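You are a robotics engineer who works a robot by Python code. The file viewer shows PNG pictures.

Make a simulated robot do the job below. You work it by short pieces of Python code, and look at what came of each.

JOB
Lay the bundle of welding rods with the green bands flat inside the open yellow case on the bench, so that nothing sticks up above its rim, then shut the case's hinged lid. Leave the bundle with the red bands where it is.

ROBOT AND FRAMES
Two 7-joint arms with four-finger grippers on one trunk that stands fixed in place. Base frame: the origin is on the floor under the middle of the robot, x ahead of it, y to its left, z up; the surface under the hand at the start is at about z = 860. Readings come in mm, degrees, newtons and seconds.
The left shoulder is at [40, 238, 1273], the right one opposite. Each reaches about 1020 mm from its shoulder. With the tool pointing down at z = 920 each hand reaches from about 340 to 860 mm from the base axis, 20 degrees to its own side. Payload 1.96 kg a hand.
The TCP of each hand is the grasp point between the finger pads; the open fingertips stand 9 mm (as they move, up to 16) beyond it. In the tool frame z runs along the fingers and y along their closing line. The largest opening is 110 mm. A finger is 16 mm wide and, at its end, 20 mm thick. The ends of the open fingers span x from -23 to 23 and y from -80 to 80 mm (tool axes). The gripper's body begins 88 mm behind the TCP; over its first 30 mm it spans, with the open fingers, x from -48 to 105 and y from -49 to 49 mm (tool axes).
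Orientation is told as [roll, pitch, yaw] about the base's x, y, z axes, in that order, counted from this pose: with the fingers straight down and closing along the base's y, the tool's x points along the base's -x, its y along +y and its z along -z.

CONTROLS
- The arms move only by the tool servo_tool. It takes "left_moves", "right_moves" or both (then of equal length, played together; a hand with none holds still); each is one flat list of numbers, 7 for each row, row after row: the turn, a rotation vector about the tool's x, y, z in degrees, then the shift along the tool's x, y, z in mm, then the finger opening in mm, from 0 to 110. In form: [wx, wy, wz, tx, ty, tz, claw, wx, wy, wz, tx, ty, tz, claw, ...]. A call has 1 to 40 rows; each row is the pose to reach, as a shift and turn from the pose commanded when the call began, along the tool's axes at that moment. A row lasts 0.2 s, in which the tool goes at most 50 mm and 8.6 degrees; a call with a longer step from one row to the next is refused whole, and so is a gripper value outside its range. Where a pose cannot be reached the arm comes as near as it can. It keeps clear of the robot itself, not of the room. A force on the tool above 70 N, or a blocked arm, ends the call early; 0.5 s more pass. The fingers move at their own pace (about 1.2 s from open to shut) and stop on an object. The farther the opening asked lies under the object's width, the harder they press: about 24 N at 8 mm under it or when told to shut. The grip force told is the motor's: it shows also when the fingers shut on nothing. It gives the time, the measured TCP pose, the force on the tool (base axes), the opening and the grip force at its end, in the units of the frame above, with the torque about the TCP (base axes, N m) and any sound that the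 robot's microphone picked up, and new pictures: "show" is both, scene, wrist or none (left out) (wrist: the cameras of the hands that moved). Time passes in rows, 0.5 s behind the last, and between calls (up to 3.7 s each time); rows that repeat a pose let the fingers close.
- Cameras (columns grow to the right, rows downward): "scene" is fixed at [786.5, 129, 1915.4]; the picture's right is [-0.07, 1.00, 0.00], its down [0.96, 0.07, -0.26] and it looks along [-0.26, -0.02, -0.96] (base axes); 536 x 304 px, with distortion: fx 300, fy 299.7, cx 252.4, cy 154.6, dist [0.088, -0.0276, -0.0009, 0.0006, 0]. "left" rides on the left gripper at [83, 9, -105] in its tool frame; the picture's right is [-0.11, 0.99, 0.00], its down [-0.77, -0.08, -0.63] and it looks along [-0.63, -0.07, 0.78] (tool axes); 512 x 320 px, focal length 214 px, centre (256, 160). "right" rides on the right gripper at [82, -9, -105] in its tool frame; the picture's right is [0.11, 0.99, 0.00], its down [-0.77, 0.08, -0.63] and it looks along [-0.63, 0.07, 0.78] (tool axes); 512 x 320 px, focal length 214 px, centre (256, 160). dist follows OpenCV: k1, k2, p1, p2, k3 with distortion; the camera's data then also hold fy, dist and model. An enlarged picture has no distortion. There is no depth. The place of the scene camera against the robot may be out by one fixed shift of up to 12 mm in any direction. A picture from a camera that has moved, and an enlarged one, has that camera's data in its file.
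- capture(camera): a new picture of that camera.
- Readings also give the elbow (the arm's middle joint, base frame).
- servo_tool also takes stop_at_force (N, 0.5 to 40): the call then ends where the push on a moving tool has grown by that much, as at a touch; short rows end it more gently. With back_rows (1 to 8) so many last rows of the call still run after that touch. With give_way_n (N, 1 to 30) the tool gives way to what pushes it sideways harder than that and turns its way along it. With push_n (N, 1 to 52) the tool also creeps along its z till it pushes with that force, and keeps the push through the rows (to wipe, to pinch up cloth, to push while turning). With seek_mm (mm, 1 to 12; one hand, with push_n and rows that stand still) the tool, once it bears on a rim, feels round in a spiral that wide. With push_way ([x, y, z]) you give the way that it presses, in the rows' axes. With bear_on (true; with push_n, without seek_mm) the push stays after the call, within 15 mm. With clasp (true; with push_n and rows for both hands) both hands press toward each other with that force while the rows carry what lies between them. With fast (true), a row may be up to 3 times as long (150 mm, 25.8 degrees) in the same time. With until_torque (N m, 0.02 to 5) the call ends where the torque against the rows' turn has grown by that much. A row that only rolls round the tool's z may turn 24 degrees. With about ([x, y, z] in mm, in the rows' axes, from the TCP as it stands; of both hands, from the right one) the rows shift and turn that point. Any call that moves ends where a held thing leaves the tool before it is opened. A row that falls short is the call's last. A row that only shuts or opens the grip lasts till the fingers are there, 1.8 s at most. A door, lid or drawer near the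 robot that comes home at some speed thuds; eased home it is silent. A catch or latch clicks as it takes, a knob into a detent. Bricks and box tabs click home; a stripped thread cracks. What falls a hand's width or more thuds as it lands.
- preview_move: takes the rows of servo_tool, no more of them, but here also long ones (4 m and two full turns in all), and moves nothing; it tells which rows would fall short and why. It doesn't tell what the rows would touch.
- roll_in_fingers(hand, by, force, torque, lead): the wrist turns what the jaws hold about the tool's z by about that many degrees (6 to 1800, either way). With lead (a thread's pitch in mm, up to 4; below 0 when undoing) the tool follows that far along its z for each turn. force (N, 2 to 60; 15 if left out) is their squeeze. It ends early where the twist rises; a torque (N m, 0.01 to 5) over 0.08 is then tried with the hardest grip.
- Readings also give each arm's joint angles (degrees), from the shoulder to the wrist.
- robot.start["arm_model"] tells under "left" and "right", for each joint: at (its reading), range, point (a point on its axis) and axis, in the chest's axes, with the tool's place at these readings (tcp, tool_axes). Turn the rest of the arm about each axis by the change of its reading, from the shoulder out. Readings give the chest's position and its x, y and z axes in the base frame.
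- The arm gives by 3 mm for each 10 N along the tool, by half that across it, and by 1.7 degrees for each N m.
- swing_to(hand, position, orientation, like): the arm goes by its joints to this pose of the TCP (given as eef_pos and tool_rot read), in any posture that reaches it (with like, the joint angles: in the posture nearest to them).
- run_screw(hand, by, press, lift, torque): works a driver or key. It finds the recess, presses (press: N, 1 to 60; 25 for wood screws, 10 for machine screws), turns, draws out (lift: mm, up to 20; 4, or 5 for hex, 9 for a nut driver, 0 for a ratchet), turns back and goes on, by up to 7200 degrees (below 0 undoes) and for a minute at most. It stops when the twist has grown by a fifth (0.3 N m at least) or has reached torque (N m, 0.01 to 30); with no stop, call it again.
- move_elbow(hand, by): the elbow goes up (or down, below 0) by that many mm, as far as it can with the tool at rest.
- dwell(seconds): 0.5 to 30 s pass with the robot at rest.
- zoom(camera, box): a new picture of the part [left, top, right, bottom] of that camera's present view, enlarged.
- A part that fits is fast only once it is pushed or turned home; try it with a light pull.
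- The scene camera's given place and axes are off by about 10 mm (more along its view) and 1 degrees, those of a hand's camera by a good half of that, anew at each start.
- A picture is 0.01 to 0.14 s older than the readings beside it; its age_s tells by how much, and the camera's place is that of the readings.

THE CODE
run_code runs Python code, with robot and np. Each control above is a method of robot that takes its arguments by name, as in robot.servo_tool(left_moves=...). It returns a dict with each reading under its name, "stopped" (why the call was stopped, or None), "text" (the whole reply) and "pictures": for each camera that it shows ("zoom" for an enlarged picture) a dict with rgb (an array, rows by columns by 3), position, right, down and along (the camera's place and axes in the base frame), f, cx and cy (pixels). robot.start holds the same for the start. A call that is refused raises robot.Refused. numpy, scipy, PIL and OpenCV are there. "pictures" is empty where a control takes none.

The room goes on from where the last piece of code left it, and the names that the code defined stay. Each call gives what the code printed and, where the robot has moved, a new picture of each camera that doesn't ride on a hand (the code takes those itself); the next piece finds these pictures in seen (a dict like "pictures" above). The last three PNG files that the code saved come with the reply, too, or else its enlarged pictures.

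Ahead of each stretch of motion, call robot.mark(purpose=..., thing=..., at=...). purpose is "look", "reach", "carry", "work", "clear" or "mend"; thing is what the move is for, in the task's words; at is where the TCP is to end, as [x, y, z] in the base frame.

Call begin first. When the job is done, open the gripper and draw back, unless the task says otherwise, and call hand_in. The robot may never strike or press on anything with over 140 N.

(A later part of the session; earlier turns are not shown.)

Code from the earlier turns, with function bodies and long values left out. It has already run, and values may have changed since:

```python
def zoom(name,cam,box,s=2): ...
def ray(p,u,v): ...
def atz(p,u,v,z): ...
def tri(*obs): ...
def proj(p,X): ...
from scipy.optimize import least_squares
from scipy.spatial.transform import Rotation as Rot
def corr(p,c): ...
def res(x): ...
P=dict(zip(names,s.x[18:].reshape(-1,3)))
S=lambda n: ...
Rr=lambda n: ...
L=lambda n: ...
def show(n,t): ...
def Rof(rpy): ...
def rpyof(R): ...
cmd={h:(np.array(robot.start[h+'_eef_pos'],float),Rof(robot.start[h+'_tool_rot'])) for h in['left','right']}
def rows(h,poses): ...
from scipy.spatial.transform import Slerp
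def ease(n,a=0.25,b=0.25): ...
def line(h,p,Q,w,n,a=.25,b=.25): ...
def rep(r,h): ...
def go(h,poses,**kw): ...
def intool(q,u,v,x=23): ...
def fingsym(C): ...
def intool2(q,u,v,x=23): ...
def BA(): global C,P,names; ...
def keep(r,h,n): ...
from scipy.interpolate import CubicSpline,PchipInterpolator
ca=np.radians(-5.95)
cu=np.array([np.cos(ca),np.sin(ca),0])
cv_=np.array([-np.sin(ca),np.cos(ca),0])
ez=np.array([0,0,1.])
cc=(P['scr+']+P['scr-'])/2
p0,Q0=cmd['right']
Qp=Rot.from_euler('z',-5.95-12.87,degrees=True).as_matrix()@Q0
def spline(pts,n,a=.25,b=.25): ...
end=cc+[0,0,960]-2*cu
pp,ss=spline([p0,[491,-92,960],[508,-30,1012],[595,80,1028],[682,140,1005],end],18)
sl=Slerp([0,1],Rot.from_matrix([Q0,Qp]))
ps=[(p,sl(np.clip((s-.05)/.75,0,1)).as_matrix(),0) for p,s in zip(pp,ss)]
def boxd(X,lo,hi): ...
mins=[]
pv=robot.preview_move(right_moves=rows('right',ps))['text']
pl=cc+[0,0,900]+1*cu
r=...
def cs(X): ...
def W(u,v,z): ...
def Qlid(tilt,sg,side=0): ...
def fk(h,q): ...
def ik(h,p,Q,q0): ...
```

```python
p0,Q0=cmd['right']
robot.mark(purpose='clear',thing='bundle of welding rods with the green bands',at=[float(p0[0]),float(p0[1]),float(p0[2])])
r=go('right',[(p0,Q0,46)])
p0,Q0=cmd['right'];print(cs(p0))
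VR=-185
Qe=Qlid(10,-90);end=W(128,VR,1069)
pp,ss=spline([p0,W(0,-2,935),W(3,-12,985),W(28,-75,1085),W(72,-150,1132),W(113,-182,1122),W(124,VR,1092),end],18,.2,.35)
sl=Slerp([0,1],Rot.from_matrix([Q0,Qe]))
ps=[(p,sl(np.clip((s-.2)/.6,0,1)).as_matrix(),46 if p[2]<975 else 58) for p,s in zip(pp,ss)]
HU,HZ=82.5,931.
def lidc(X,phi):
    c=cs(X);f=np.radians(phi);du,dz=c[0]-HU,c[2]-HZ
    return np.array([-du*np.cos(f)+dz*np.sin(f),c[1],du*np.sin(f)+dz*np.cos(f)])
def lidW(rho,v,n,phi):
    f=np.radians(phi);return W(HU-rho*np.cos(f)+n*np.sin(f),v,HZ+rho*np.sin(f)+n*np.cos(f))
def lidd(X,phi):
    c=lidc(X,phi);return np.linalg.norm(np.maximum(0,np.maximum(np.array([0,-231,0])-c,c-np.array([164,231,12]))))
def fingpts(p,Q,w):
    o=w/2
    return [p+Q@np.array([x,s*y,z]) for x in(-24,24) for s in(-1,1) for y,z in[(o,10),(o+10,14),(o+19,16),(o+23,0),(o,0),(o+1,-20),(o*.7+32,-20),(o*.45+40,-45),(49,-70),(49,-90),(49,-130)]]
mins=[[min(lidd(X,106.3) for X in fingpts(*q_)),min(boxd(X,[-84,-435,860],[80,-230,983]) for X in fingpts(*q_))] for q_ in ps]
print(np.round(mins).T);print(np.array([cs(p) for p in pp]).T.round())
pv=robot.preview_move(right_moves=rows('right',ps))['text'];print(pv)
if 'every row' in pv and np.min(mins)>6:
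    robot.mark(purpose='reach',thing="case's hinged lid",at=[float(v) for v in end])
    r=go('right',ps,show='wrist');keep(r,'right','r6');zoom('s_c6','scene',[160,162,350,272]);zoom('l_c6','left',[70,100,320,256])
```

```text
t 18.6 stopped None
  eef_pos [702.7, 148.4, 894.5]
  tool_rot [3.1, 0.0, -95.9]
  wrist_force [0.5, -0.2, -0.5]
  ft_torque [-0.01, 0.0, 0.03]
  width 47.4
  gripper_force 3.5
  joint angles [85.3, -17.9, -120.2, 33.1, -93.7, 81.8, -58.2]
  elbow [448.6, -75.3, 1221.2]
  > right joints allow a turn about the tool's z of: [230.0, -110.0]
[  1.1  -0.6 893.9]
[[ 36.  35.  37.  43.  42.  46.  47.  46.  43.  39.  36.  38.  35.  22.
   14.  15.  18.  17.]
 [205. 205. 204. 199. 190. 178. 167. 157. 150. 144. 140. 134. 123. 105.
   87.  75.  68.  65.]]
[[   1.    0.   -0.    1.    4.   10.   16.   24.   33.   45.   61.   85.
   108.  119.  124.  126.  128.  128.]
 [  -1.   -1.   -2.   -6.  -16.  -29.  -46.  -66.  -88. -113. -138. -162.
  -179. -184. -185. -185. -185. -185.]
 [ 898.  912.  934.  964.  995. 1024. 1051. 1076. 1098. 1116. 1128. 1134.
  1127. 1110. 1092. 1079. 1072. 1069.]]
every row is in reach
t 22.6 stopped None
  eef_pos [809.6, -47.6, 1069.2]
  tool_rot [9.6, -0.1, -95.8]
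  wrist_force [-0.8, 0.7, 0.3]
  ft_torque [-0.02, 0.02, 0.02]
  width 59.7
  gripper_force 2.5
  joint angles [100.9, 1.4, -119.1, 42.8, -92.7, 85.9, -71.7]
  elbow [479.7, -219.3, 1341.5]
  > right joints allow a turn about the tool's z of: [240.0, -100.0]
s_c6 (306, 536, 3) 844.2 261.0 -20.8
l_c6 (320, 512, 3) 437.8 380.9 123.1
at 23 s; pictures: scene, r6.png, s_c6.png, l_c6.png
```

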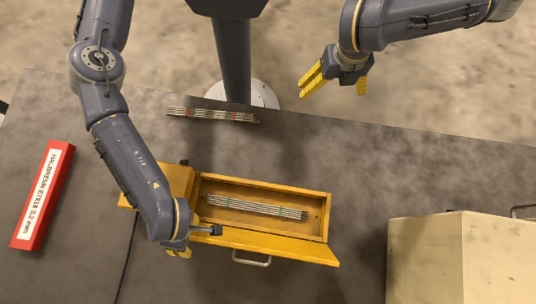

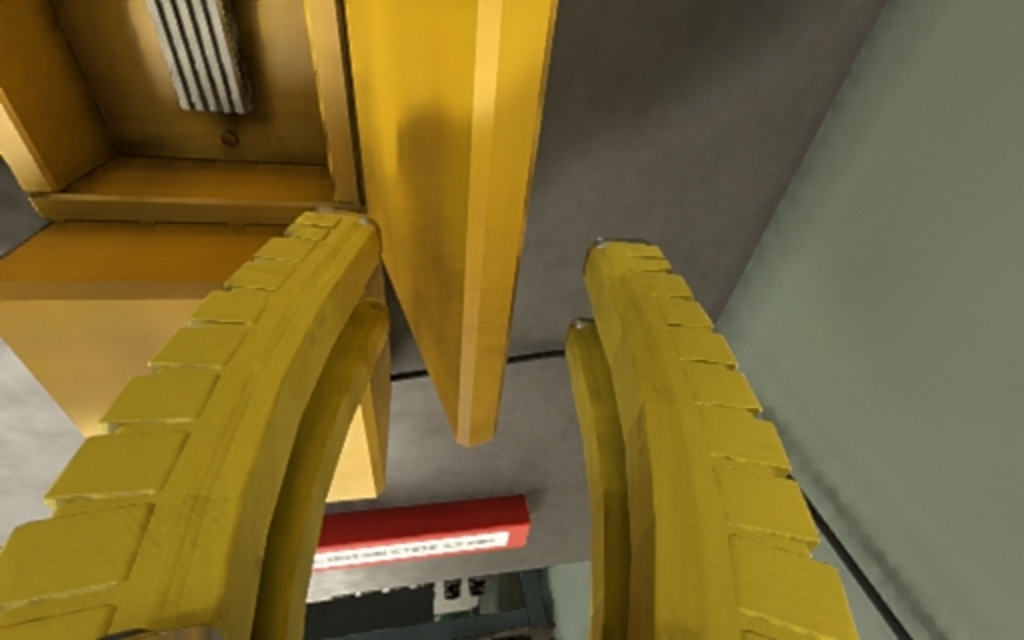

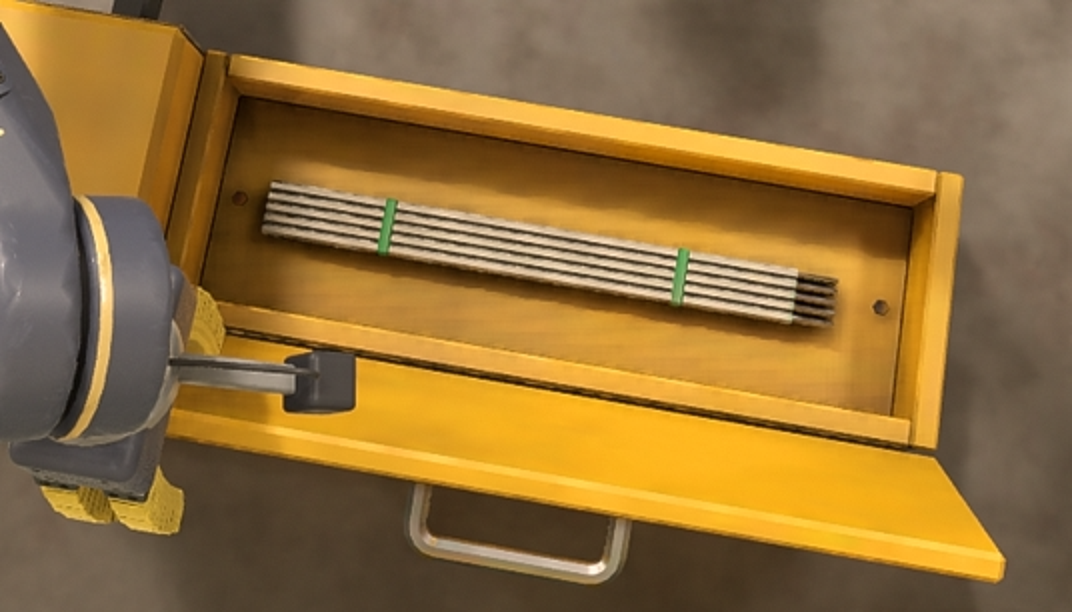

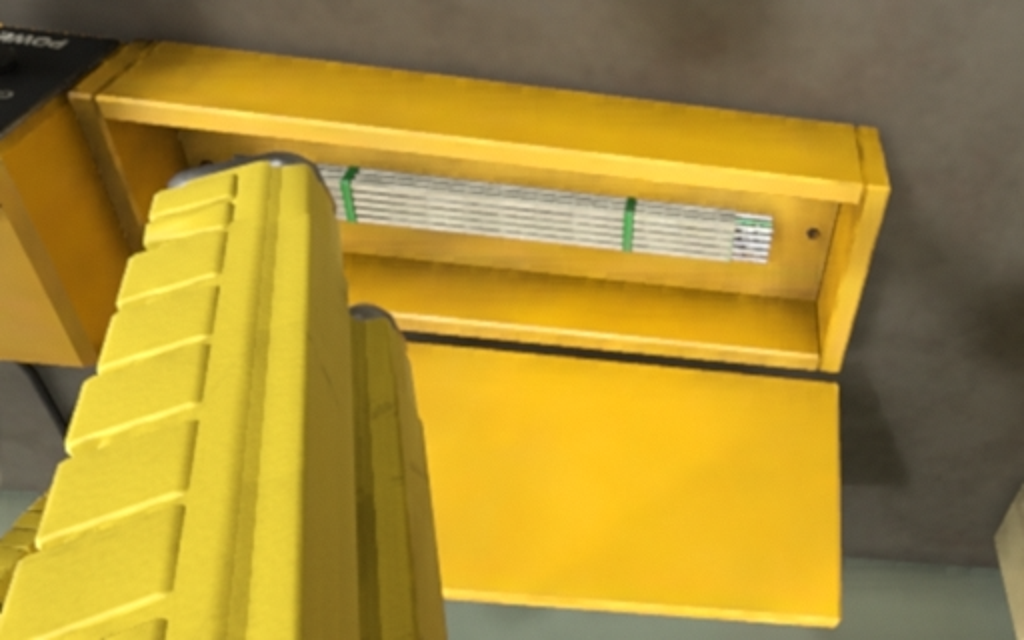

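```python
print(lidc(cmd['right'][0],106.3))
ps=[]
for s in ease(11,.25,.3):
    phi=106.3+(66-106.3)*s
    ps.append((lidW(145,VR,5,phi),Qlid(10+14*s,-90),40 if phi>98 else 26))
robot.mark(purpose='work',thing="case's hinged lid",at=[float(v) for v in ps[-1][0]])
r=go('right',ps,show='wrist');keep(r,'right','r7');zoom('s_c7','scene',[160,162,350,272]);zoom('l_c7','left',[70,100,320,256]);
```

```text
[ 145.22346555 -185.            4.93913495]
t 25.0 stopped None
  eef_pos [711.7, -37.1, 1066.3]
  tool_rot [23.9, 0.2, -95.8]
  wrist_force [2.8, 0.7, 2.3]
  ft_torque [-0.02, -0.05, 0.01]
  width 28.2
  gripper_force 5.7
  joint angles [110.0, 12.0, -121.7, 87.7, -112.8, 70.1, -26.1]
  elbow [458.0, -300.6, 1406.7]
  > right joints allow a turn about the tool's z of: [230.0, -150.0]
s_c7 (306, 536, 3) 844.2 261.0 -20.8
l_c7 (320, 512, 3) 437.8 380.9 123.1
at 25 s; pictures: scene, r7.png, s_c7.png, l_c7.png
```

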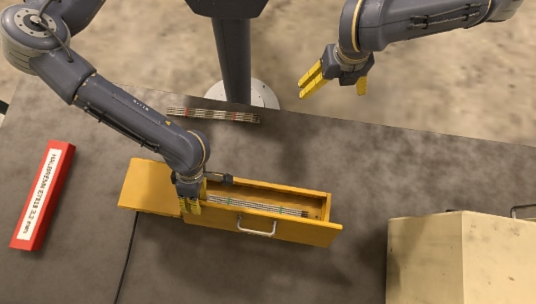

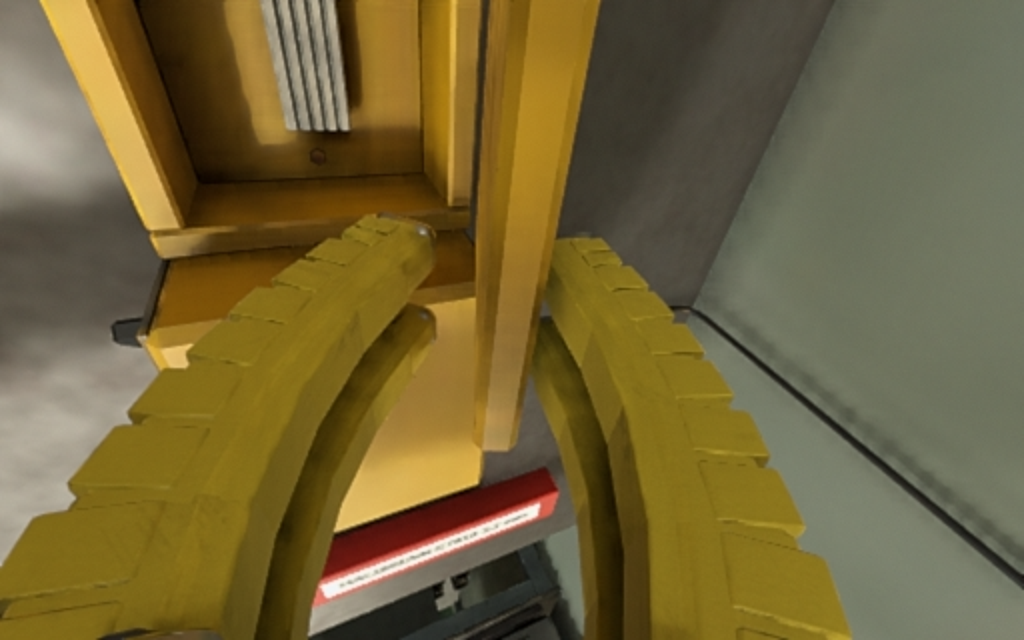

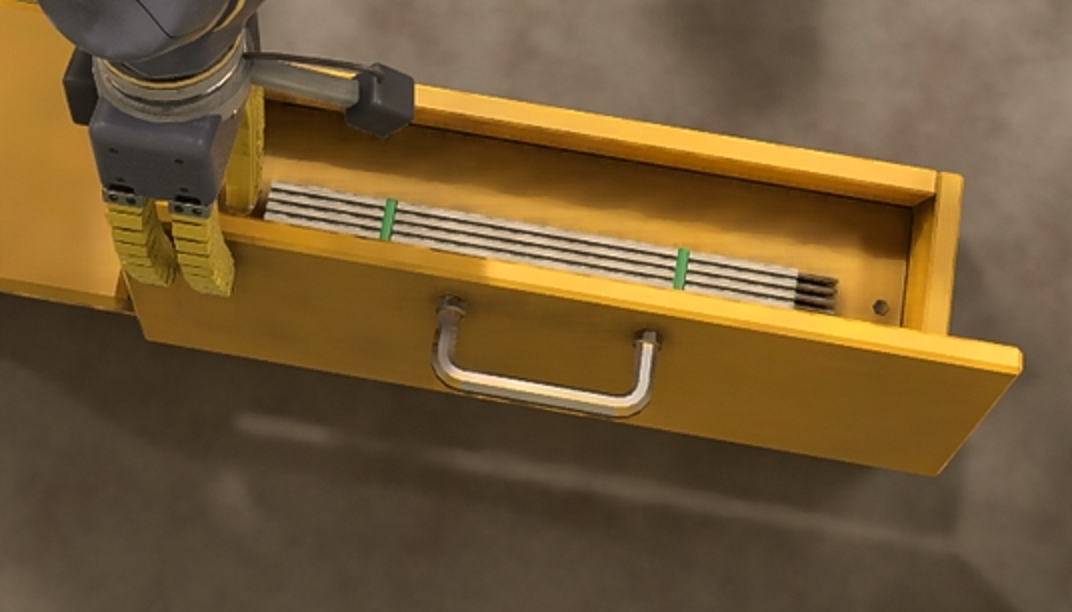

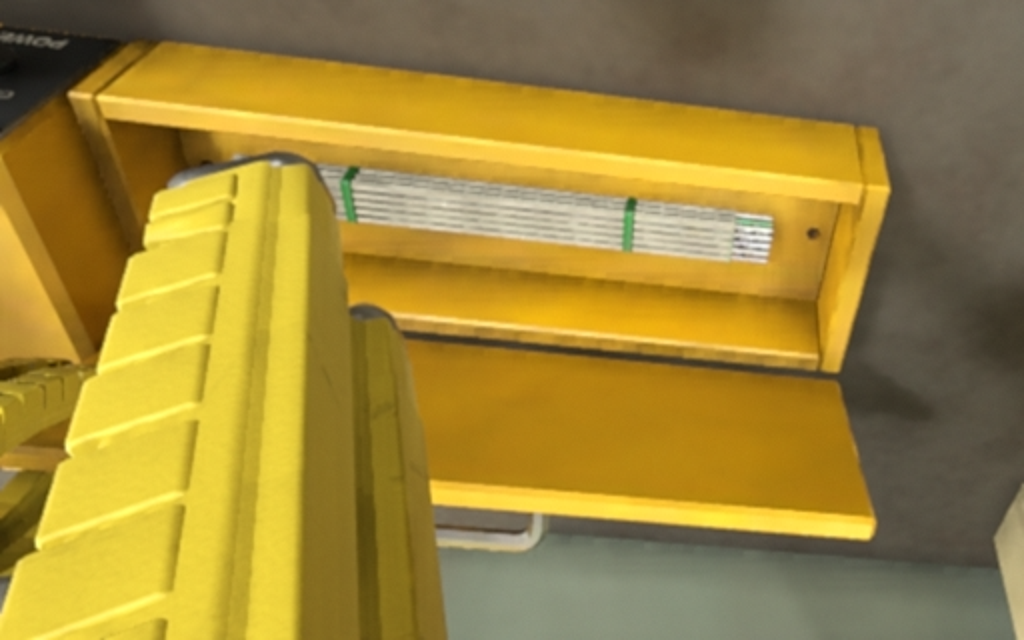

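```python
t=tri((S('s_c7'),1019,349),(L('l_c7'),873,520));print(t,cs(t[0]));c=cs(t[0]);phi0=np.degrees(np.arctan2(c[2]-HZ,HU-c[0]));print(phi0,np.hypot(c[2]-HZ,HU-c[0]))
p0,Q0=cmd['right']
def tipoff(w): return np.array([0,w/2+1,8.])
tip=p0+Q0@tipoff(26);lc0=lidc(tip,phi0);print(lc0)
def lidpose(phi,tilt,w,n=None,rho=None):
    Q=Qlid(tilt,-90);return (lidW(lc0[0] if rho is None else rho,VR,lc0[2] if n is None else n,phi)-Q@tipoff(w),Q,w)
ps=[lidpose(phi0+(36-phi0)*s,24+14*s,26 if s<.3 else 30) for s in ease(9,.25,.3)]
pv=robot.preview_move(right_moves=rows('right',ps+[lidpose(0,38,60)]))['text'];print(pv)
if 'every row' in pv and 62<phi0<76:
    robot.mark(purpose='work',thing="case's hinged lid",at=[float(v) for v in ps[-1][0]])
    r=go('right',ps,show='wrist');keep(r,'right','r8');zoom('s_c8','scene',[160,162,350,272]);zoom('l_c8','left',[70,100,320,256]);
```

```text
(array([ 753.1,  374.5, 1085.2]), [0.1, 0.1]) [  28.   228.8 1085.2]
70.53470248408124 163.54782175253823
[ 138.10015785 -185.            8.08185634]
every row is in reach
t 27.5 stopped None
  eef_pos [639.1, -30.4, 1015.7]
  tool_rot [37.8, 0.2, -95.9]
  wrist_force [-0.9, -0.6, 1.1]
  ft_torque [-0.02, -0.01, 0.02]
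  width 32.0
  gripper_force 3.6
  joint angles [109.9, 9.9, -128.6, 108.8, -143.5, 74.0, 8.1]
  elbow [461.0, -286.9, 1402.6]
  > right joints allow a turn about the tool's z of: [190.0, -200.0]
s_c8 (306, 536, 3) 844.2 261.0 -20.8
l_c8 (320, 512, 3) 437.8 380.9 123.1
at 28 s; pictures: scene, r8.png, s_c8.png, l_c8.png
```

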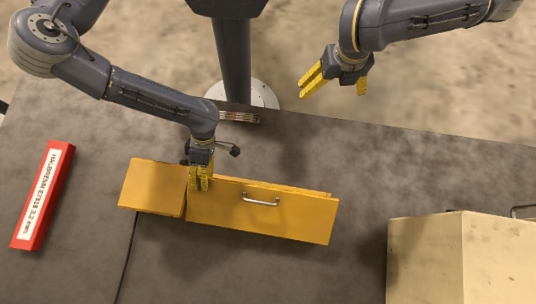

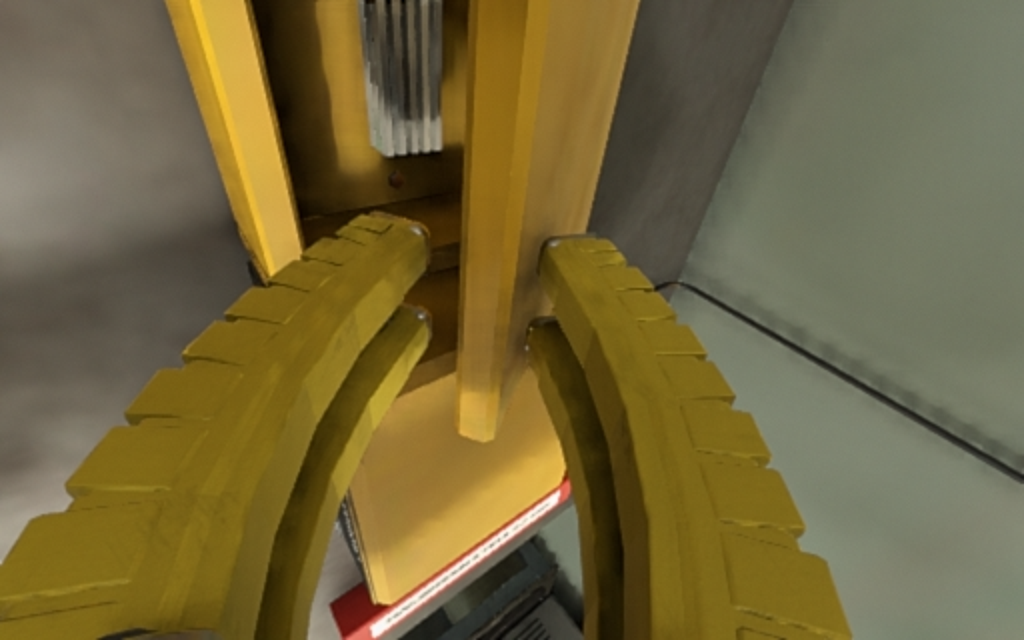

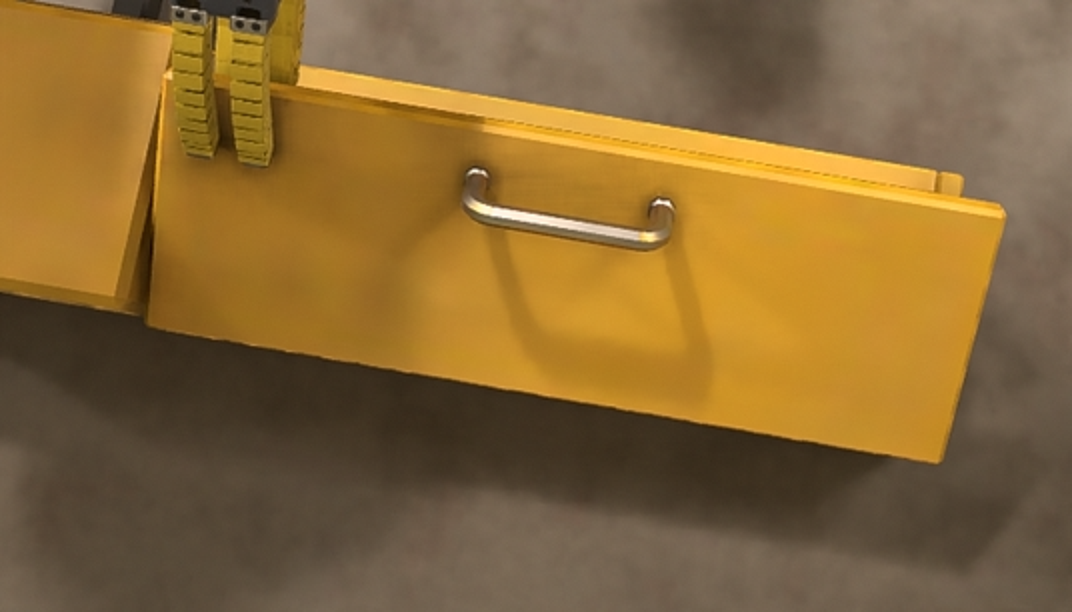

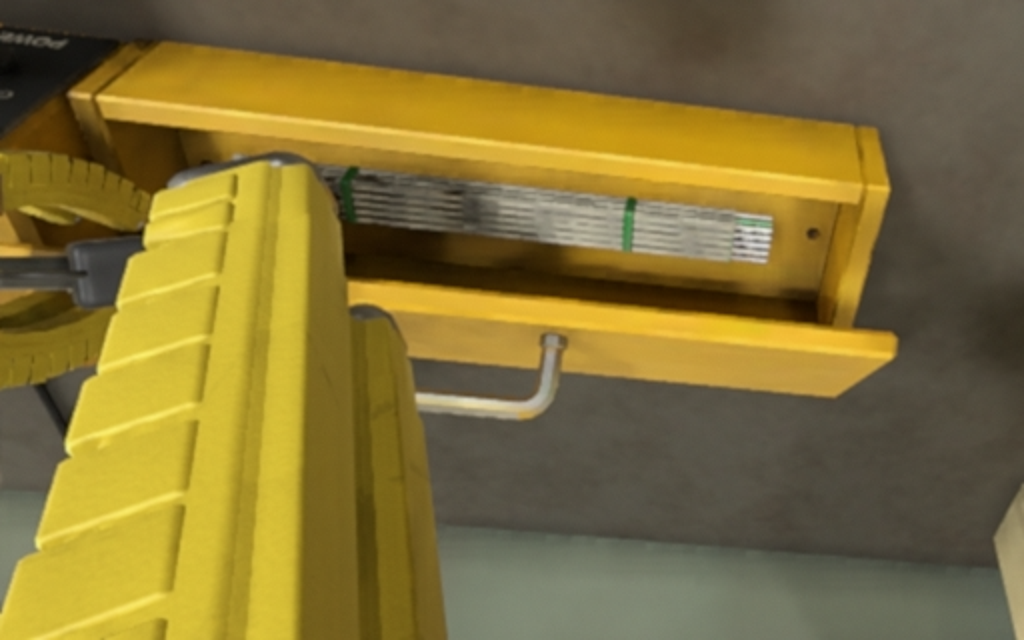

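```python
ps=[]
for s in ease(10,.25,.35):
    phi=36+(5-36)*s
    w=30+28*np.clip((s-.25)/.5,0,1)
    p,Q,_=lidpose(phi,38,w)
    ps.append((p,Q,30 if s<.2 else 58))
def nearpts(p,Q,w): 
    o=w/2
    return [p+Q@np.array([0,-y,z]) for y,z in[(o,10),(o+10,14),(o+20,16),(o,0),(o+1,-20)]]
last=[lidpose(phi,38,58) for phi in np.arange(4.25,-4.1,-.75)]
print([round(min(boxd(X,[-80,-232,860],[80,232,929]) for X in nearpts(*q_))) for q_ in ps+last])
print([round(min(boxd(X,[-84,-435,860],[80,-230,983]) for X in fingpts(*q_)+[q_[0]+q_[1]@np.array([-60,49,-88])])) for q_ in ps+last])
pv=robot.preview_move(right_moves=rows('right',ps+last))['text'];print(pv)
if 'every row' in pv:
    robot.mark(purpose='work',thing="case's hinged lid",at=[float(v) for v in lidpose(0,38,58)[0]])
    r=go('right',ps)
    if not r['stopped'] and np.linalg.norm(r['right_wrist_force'])<10:
        r=go('right',last,stop_at_force=8,show='wrist');keep(r,'right','r9')
    zoom('s_c9','scene',[160,162,350,272]);zoom('l_c9','left',[70,100,320,256]);
```

```text
[50, 45, 28, 19, 16, 15, 17, 19, 19, 20, 20, 20, 20, 20, 21, 21, 21, 21, 21, 21, 21, 21]
[21, 21, 21, 21, 21, 21, 21, 21, 21, 21, 21, 21, 21, 21, 21, 21, 21, 21, 21, 21, 21, 21]
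every row is in reach
t 29.8 stopped None
  eef_pos [600.2, -24.2, 940.4]
  tool_rot [37.9, 0.2, -95.9]
  wrist_force [0.0, 0.6, -1.0]
  ft_torque [-0.01, -0.01, 0.01]
  width 59.4
  gripper_force 3.0
  joint angles [102.9, 6.9, -131.9, 111.9, -154.5, 78.7, 17.0]
  elbow [477.2, -267.8, 1352.7]
  > right joints allow a turn about the tool's z of: [170.0, -210.0]
t 31.3 stopped stopped in row 5 (right hand): the force on the tool changed by as much as was asked; the commanded pose now lies on the row's line, as far along as the tool got
  eef_pos [599.4, -24.1, 937.2]
  tool_rot [38.1, 0.2, -95.9]
  wrist_force [-0.2, 0.1, 2.4]
  ft_torque [-0.01, -0.09, 0.0]
  width 59.5
  gripper_force 3.5
  joint angles [102.6, 6.7, -132.2, 111.8, -154.9, 78.9, 17.4]
  elbow [477.1, -269.8, 1347.8]
  > right joints allow a turn about the tool's z of: [170.0, -210.0]
  > stopped in row 5 (right hand): the force on the tool changed by as much as was asked; the commanded pose now lies on the row's line, as far along as the tool got
s_c9 (306, 536, 3) 844.2 261.0 -20.8
l_c9 (320, 512, 3) 437.8 380.9 123.1
at 31 s; pictures: scene, r9.png, s_c9.png, l_c9.png
```

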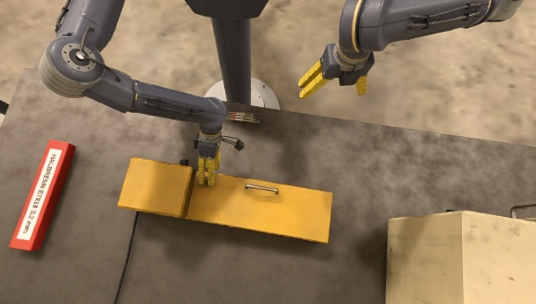

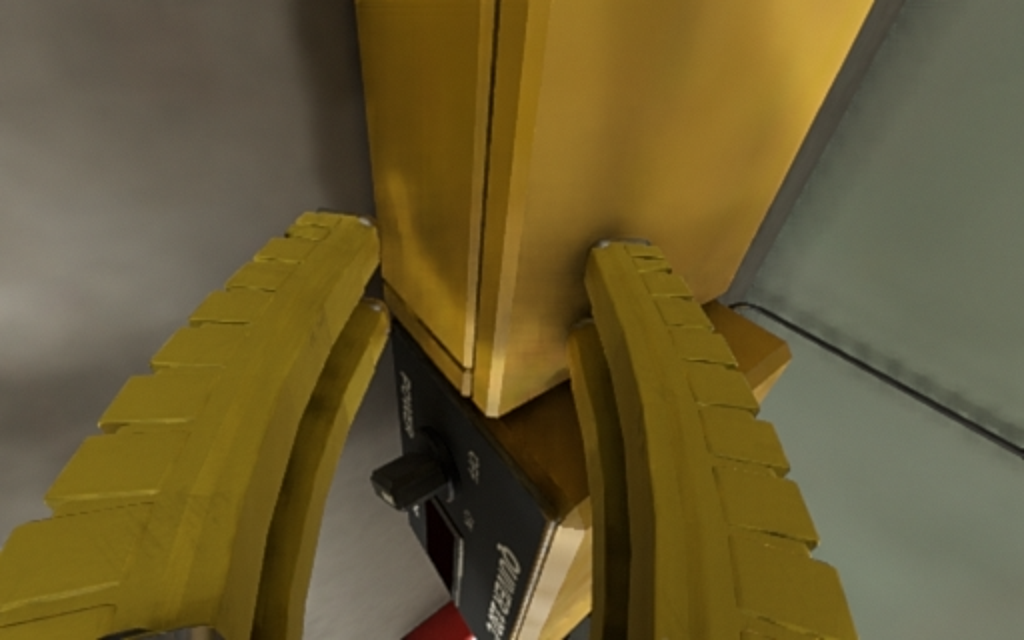

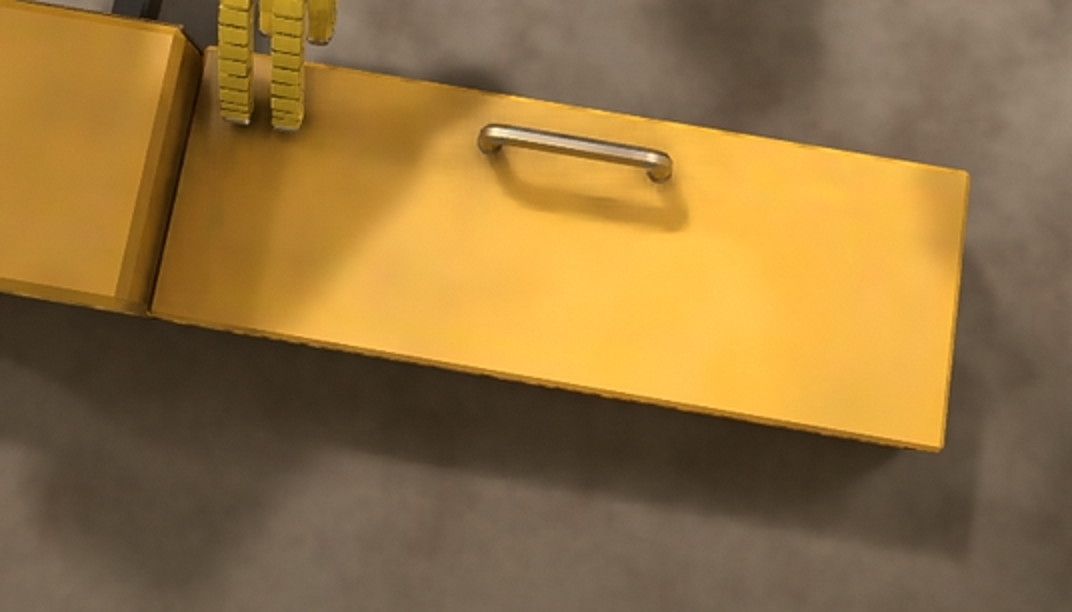

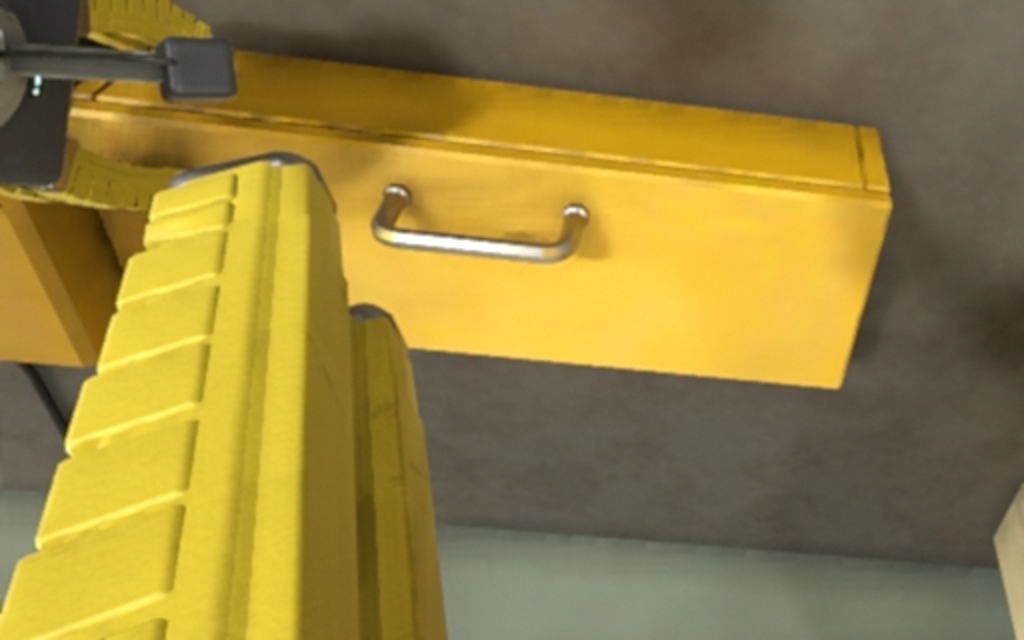

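```python
p0,Q0=cmd['right']
end=np.array([490.,-70,1130])
ps=line('right',end,Qlid(20,-90),110,8,.3,.3)
ps=[(p,Q,58 if i<2 else 110) for i,(p,Q,w) in enumerate(ps)]
print([round(min(boxd(X,[-84,-435,860],[80,-230,983]) for X in fingpts(*q_))) for q_ in ps])
pv=robot.preview_move(right_moves=rows('right',ps))['text'];print(pv)
if 'every row' in pv:
    robot.mark(purpose='clear',thing="case's hinged lid",at=[float(v) for v in end])
    r=go('right',ps,show='wrist');keep(r,'right','r10')
    zoom('s_c10','scene',[110,90,350,280]);zoom('l_c10','left',[0,0,320,200]);
```

```text
[20, 14, 37, 69, 101, 132, 153, 160]
every row is in reach
t 33.3 stopped None
  eef_pos [492.1, -72.8, 1131.1]
  tool_rot [19.9, 0.0, -95.9]
  wrist_force [-0.9, -0.4, -0.5]
  ft_torque [0.03, 0.0, 0.04]
  width 110.1
  gripper_force 0.1
  joint angles [123.9, 21.4, -116.9, 126.9, -114.2, 79.1, -4.3]
  elbow [398.8, -373.6, 1497.0]
  > right joints allow a turn about the tool's z of: [220.0, -170.0]
s_c10 (306, 536, 3) 488.3 303.1 104.5
l_c10 (320, 512, 3) 342.0 409.6 256.0
at 33 s; pictures: scene, r10.png, s_c10.png, l_c10.png
```

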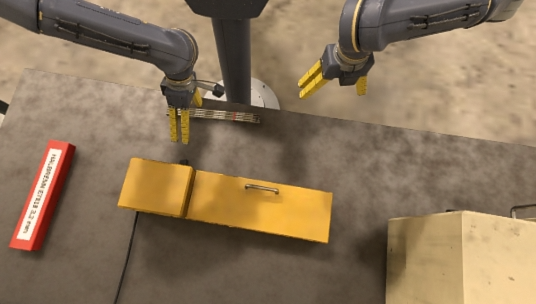

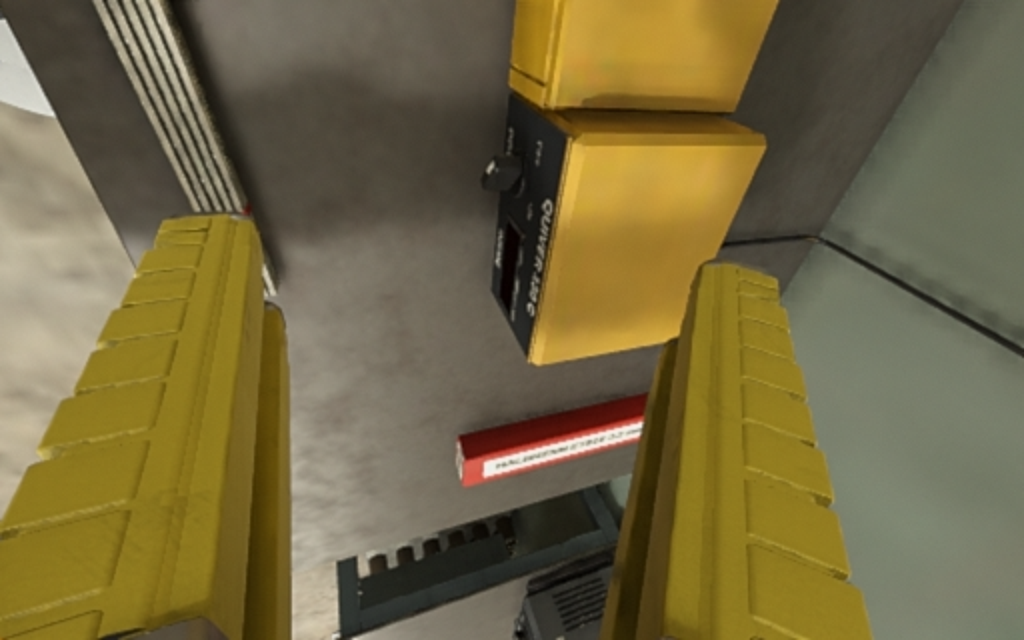

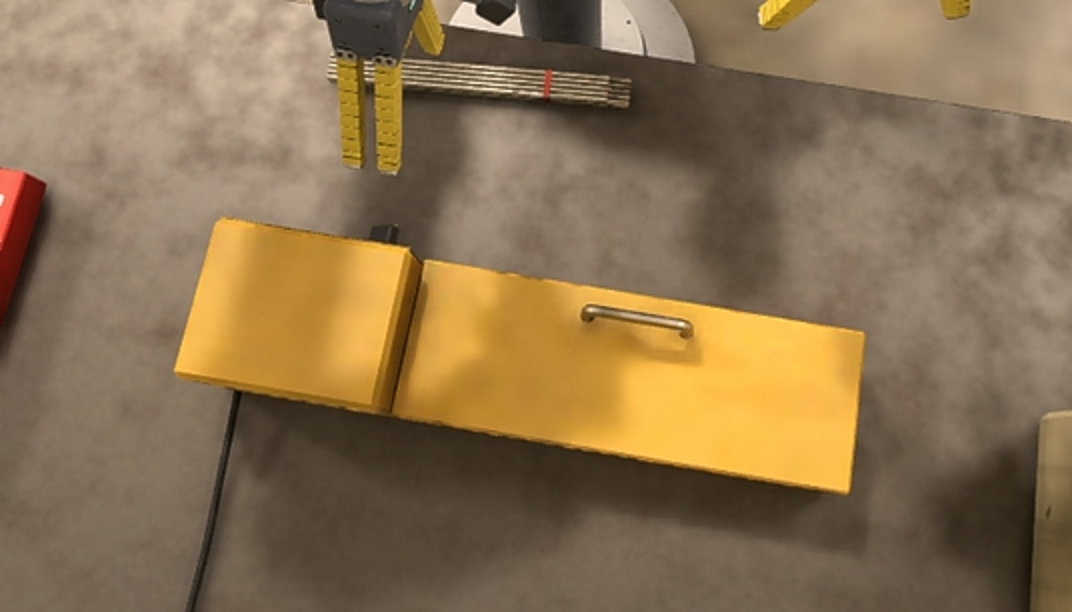

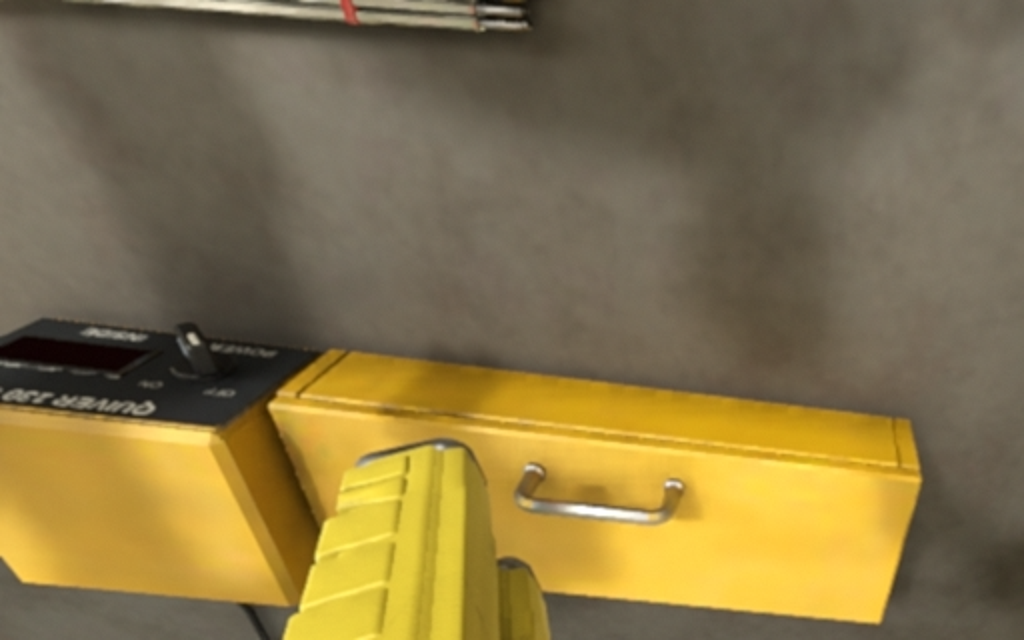

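Request:
hand_in()

```text
Handed in.
```

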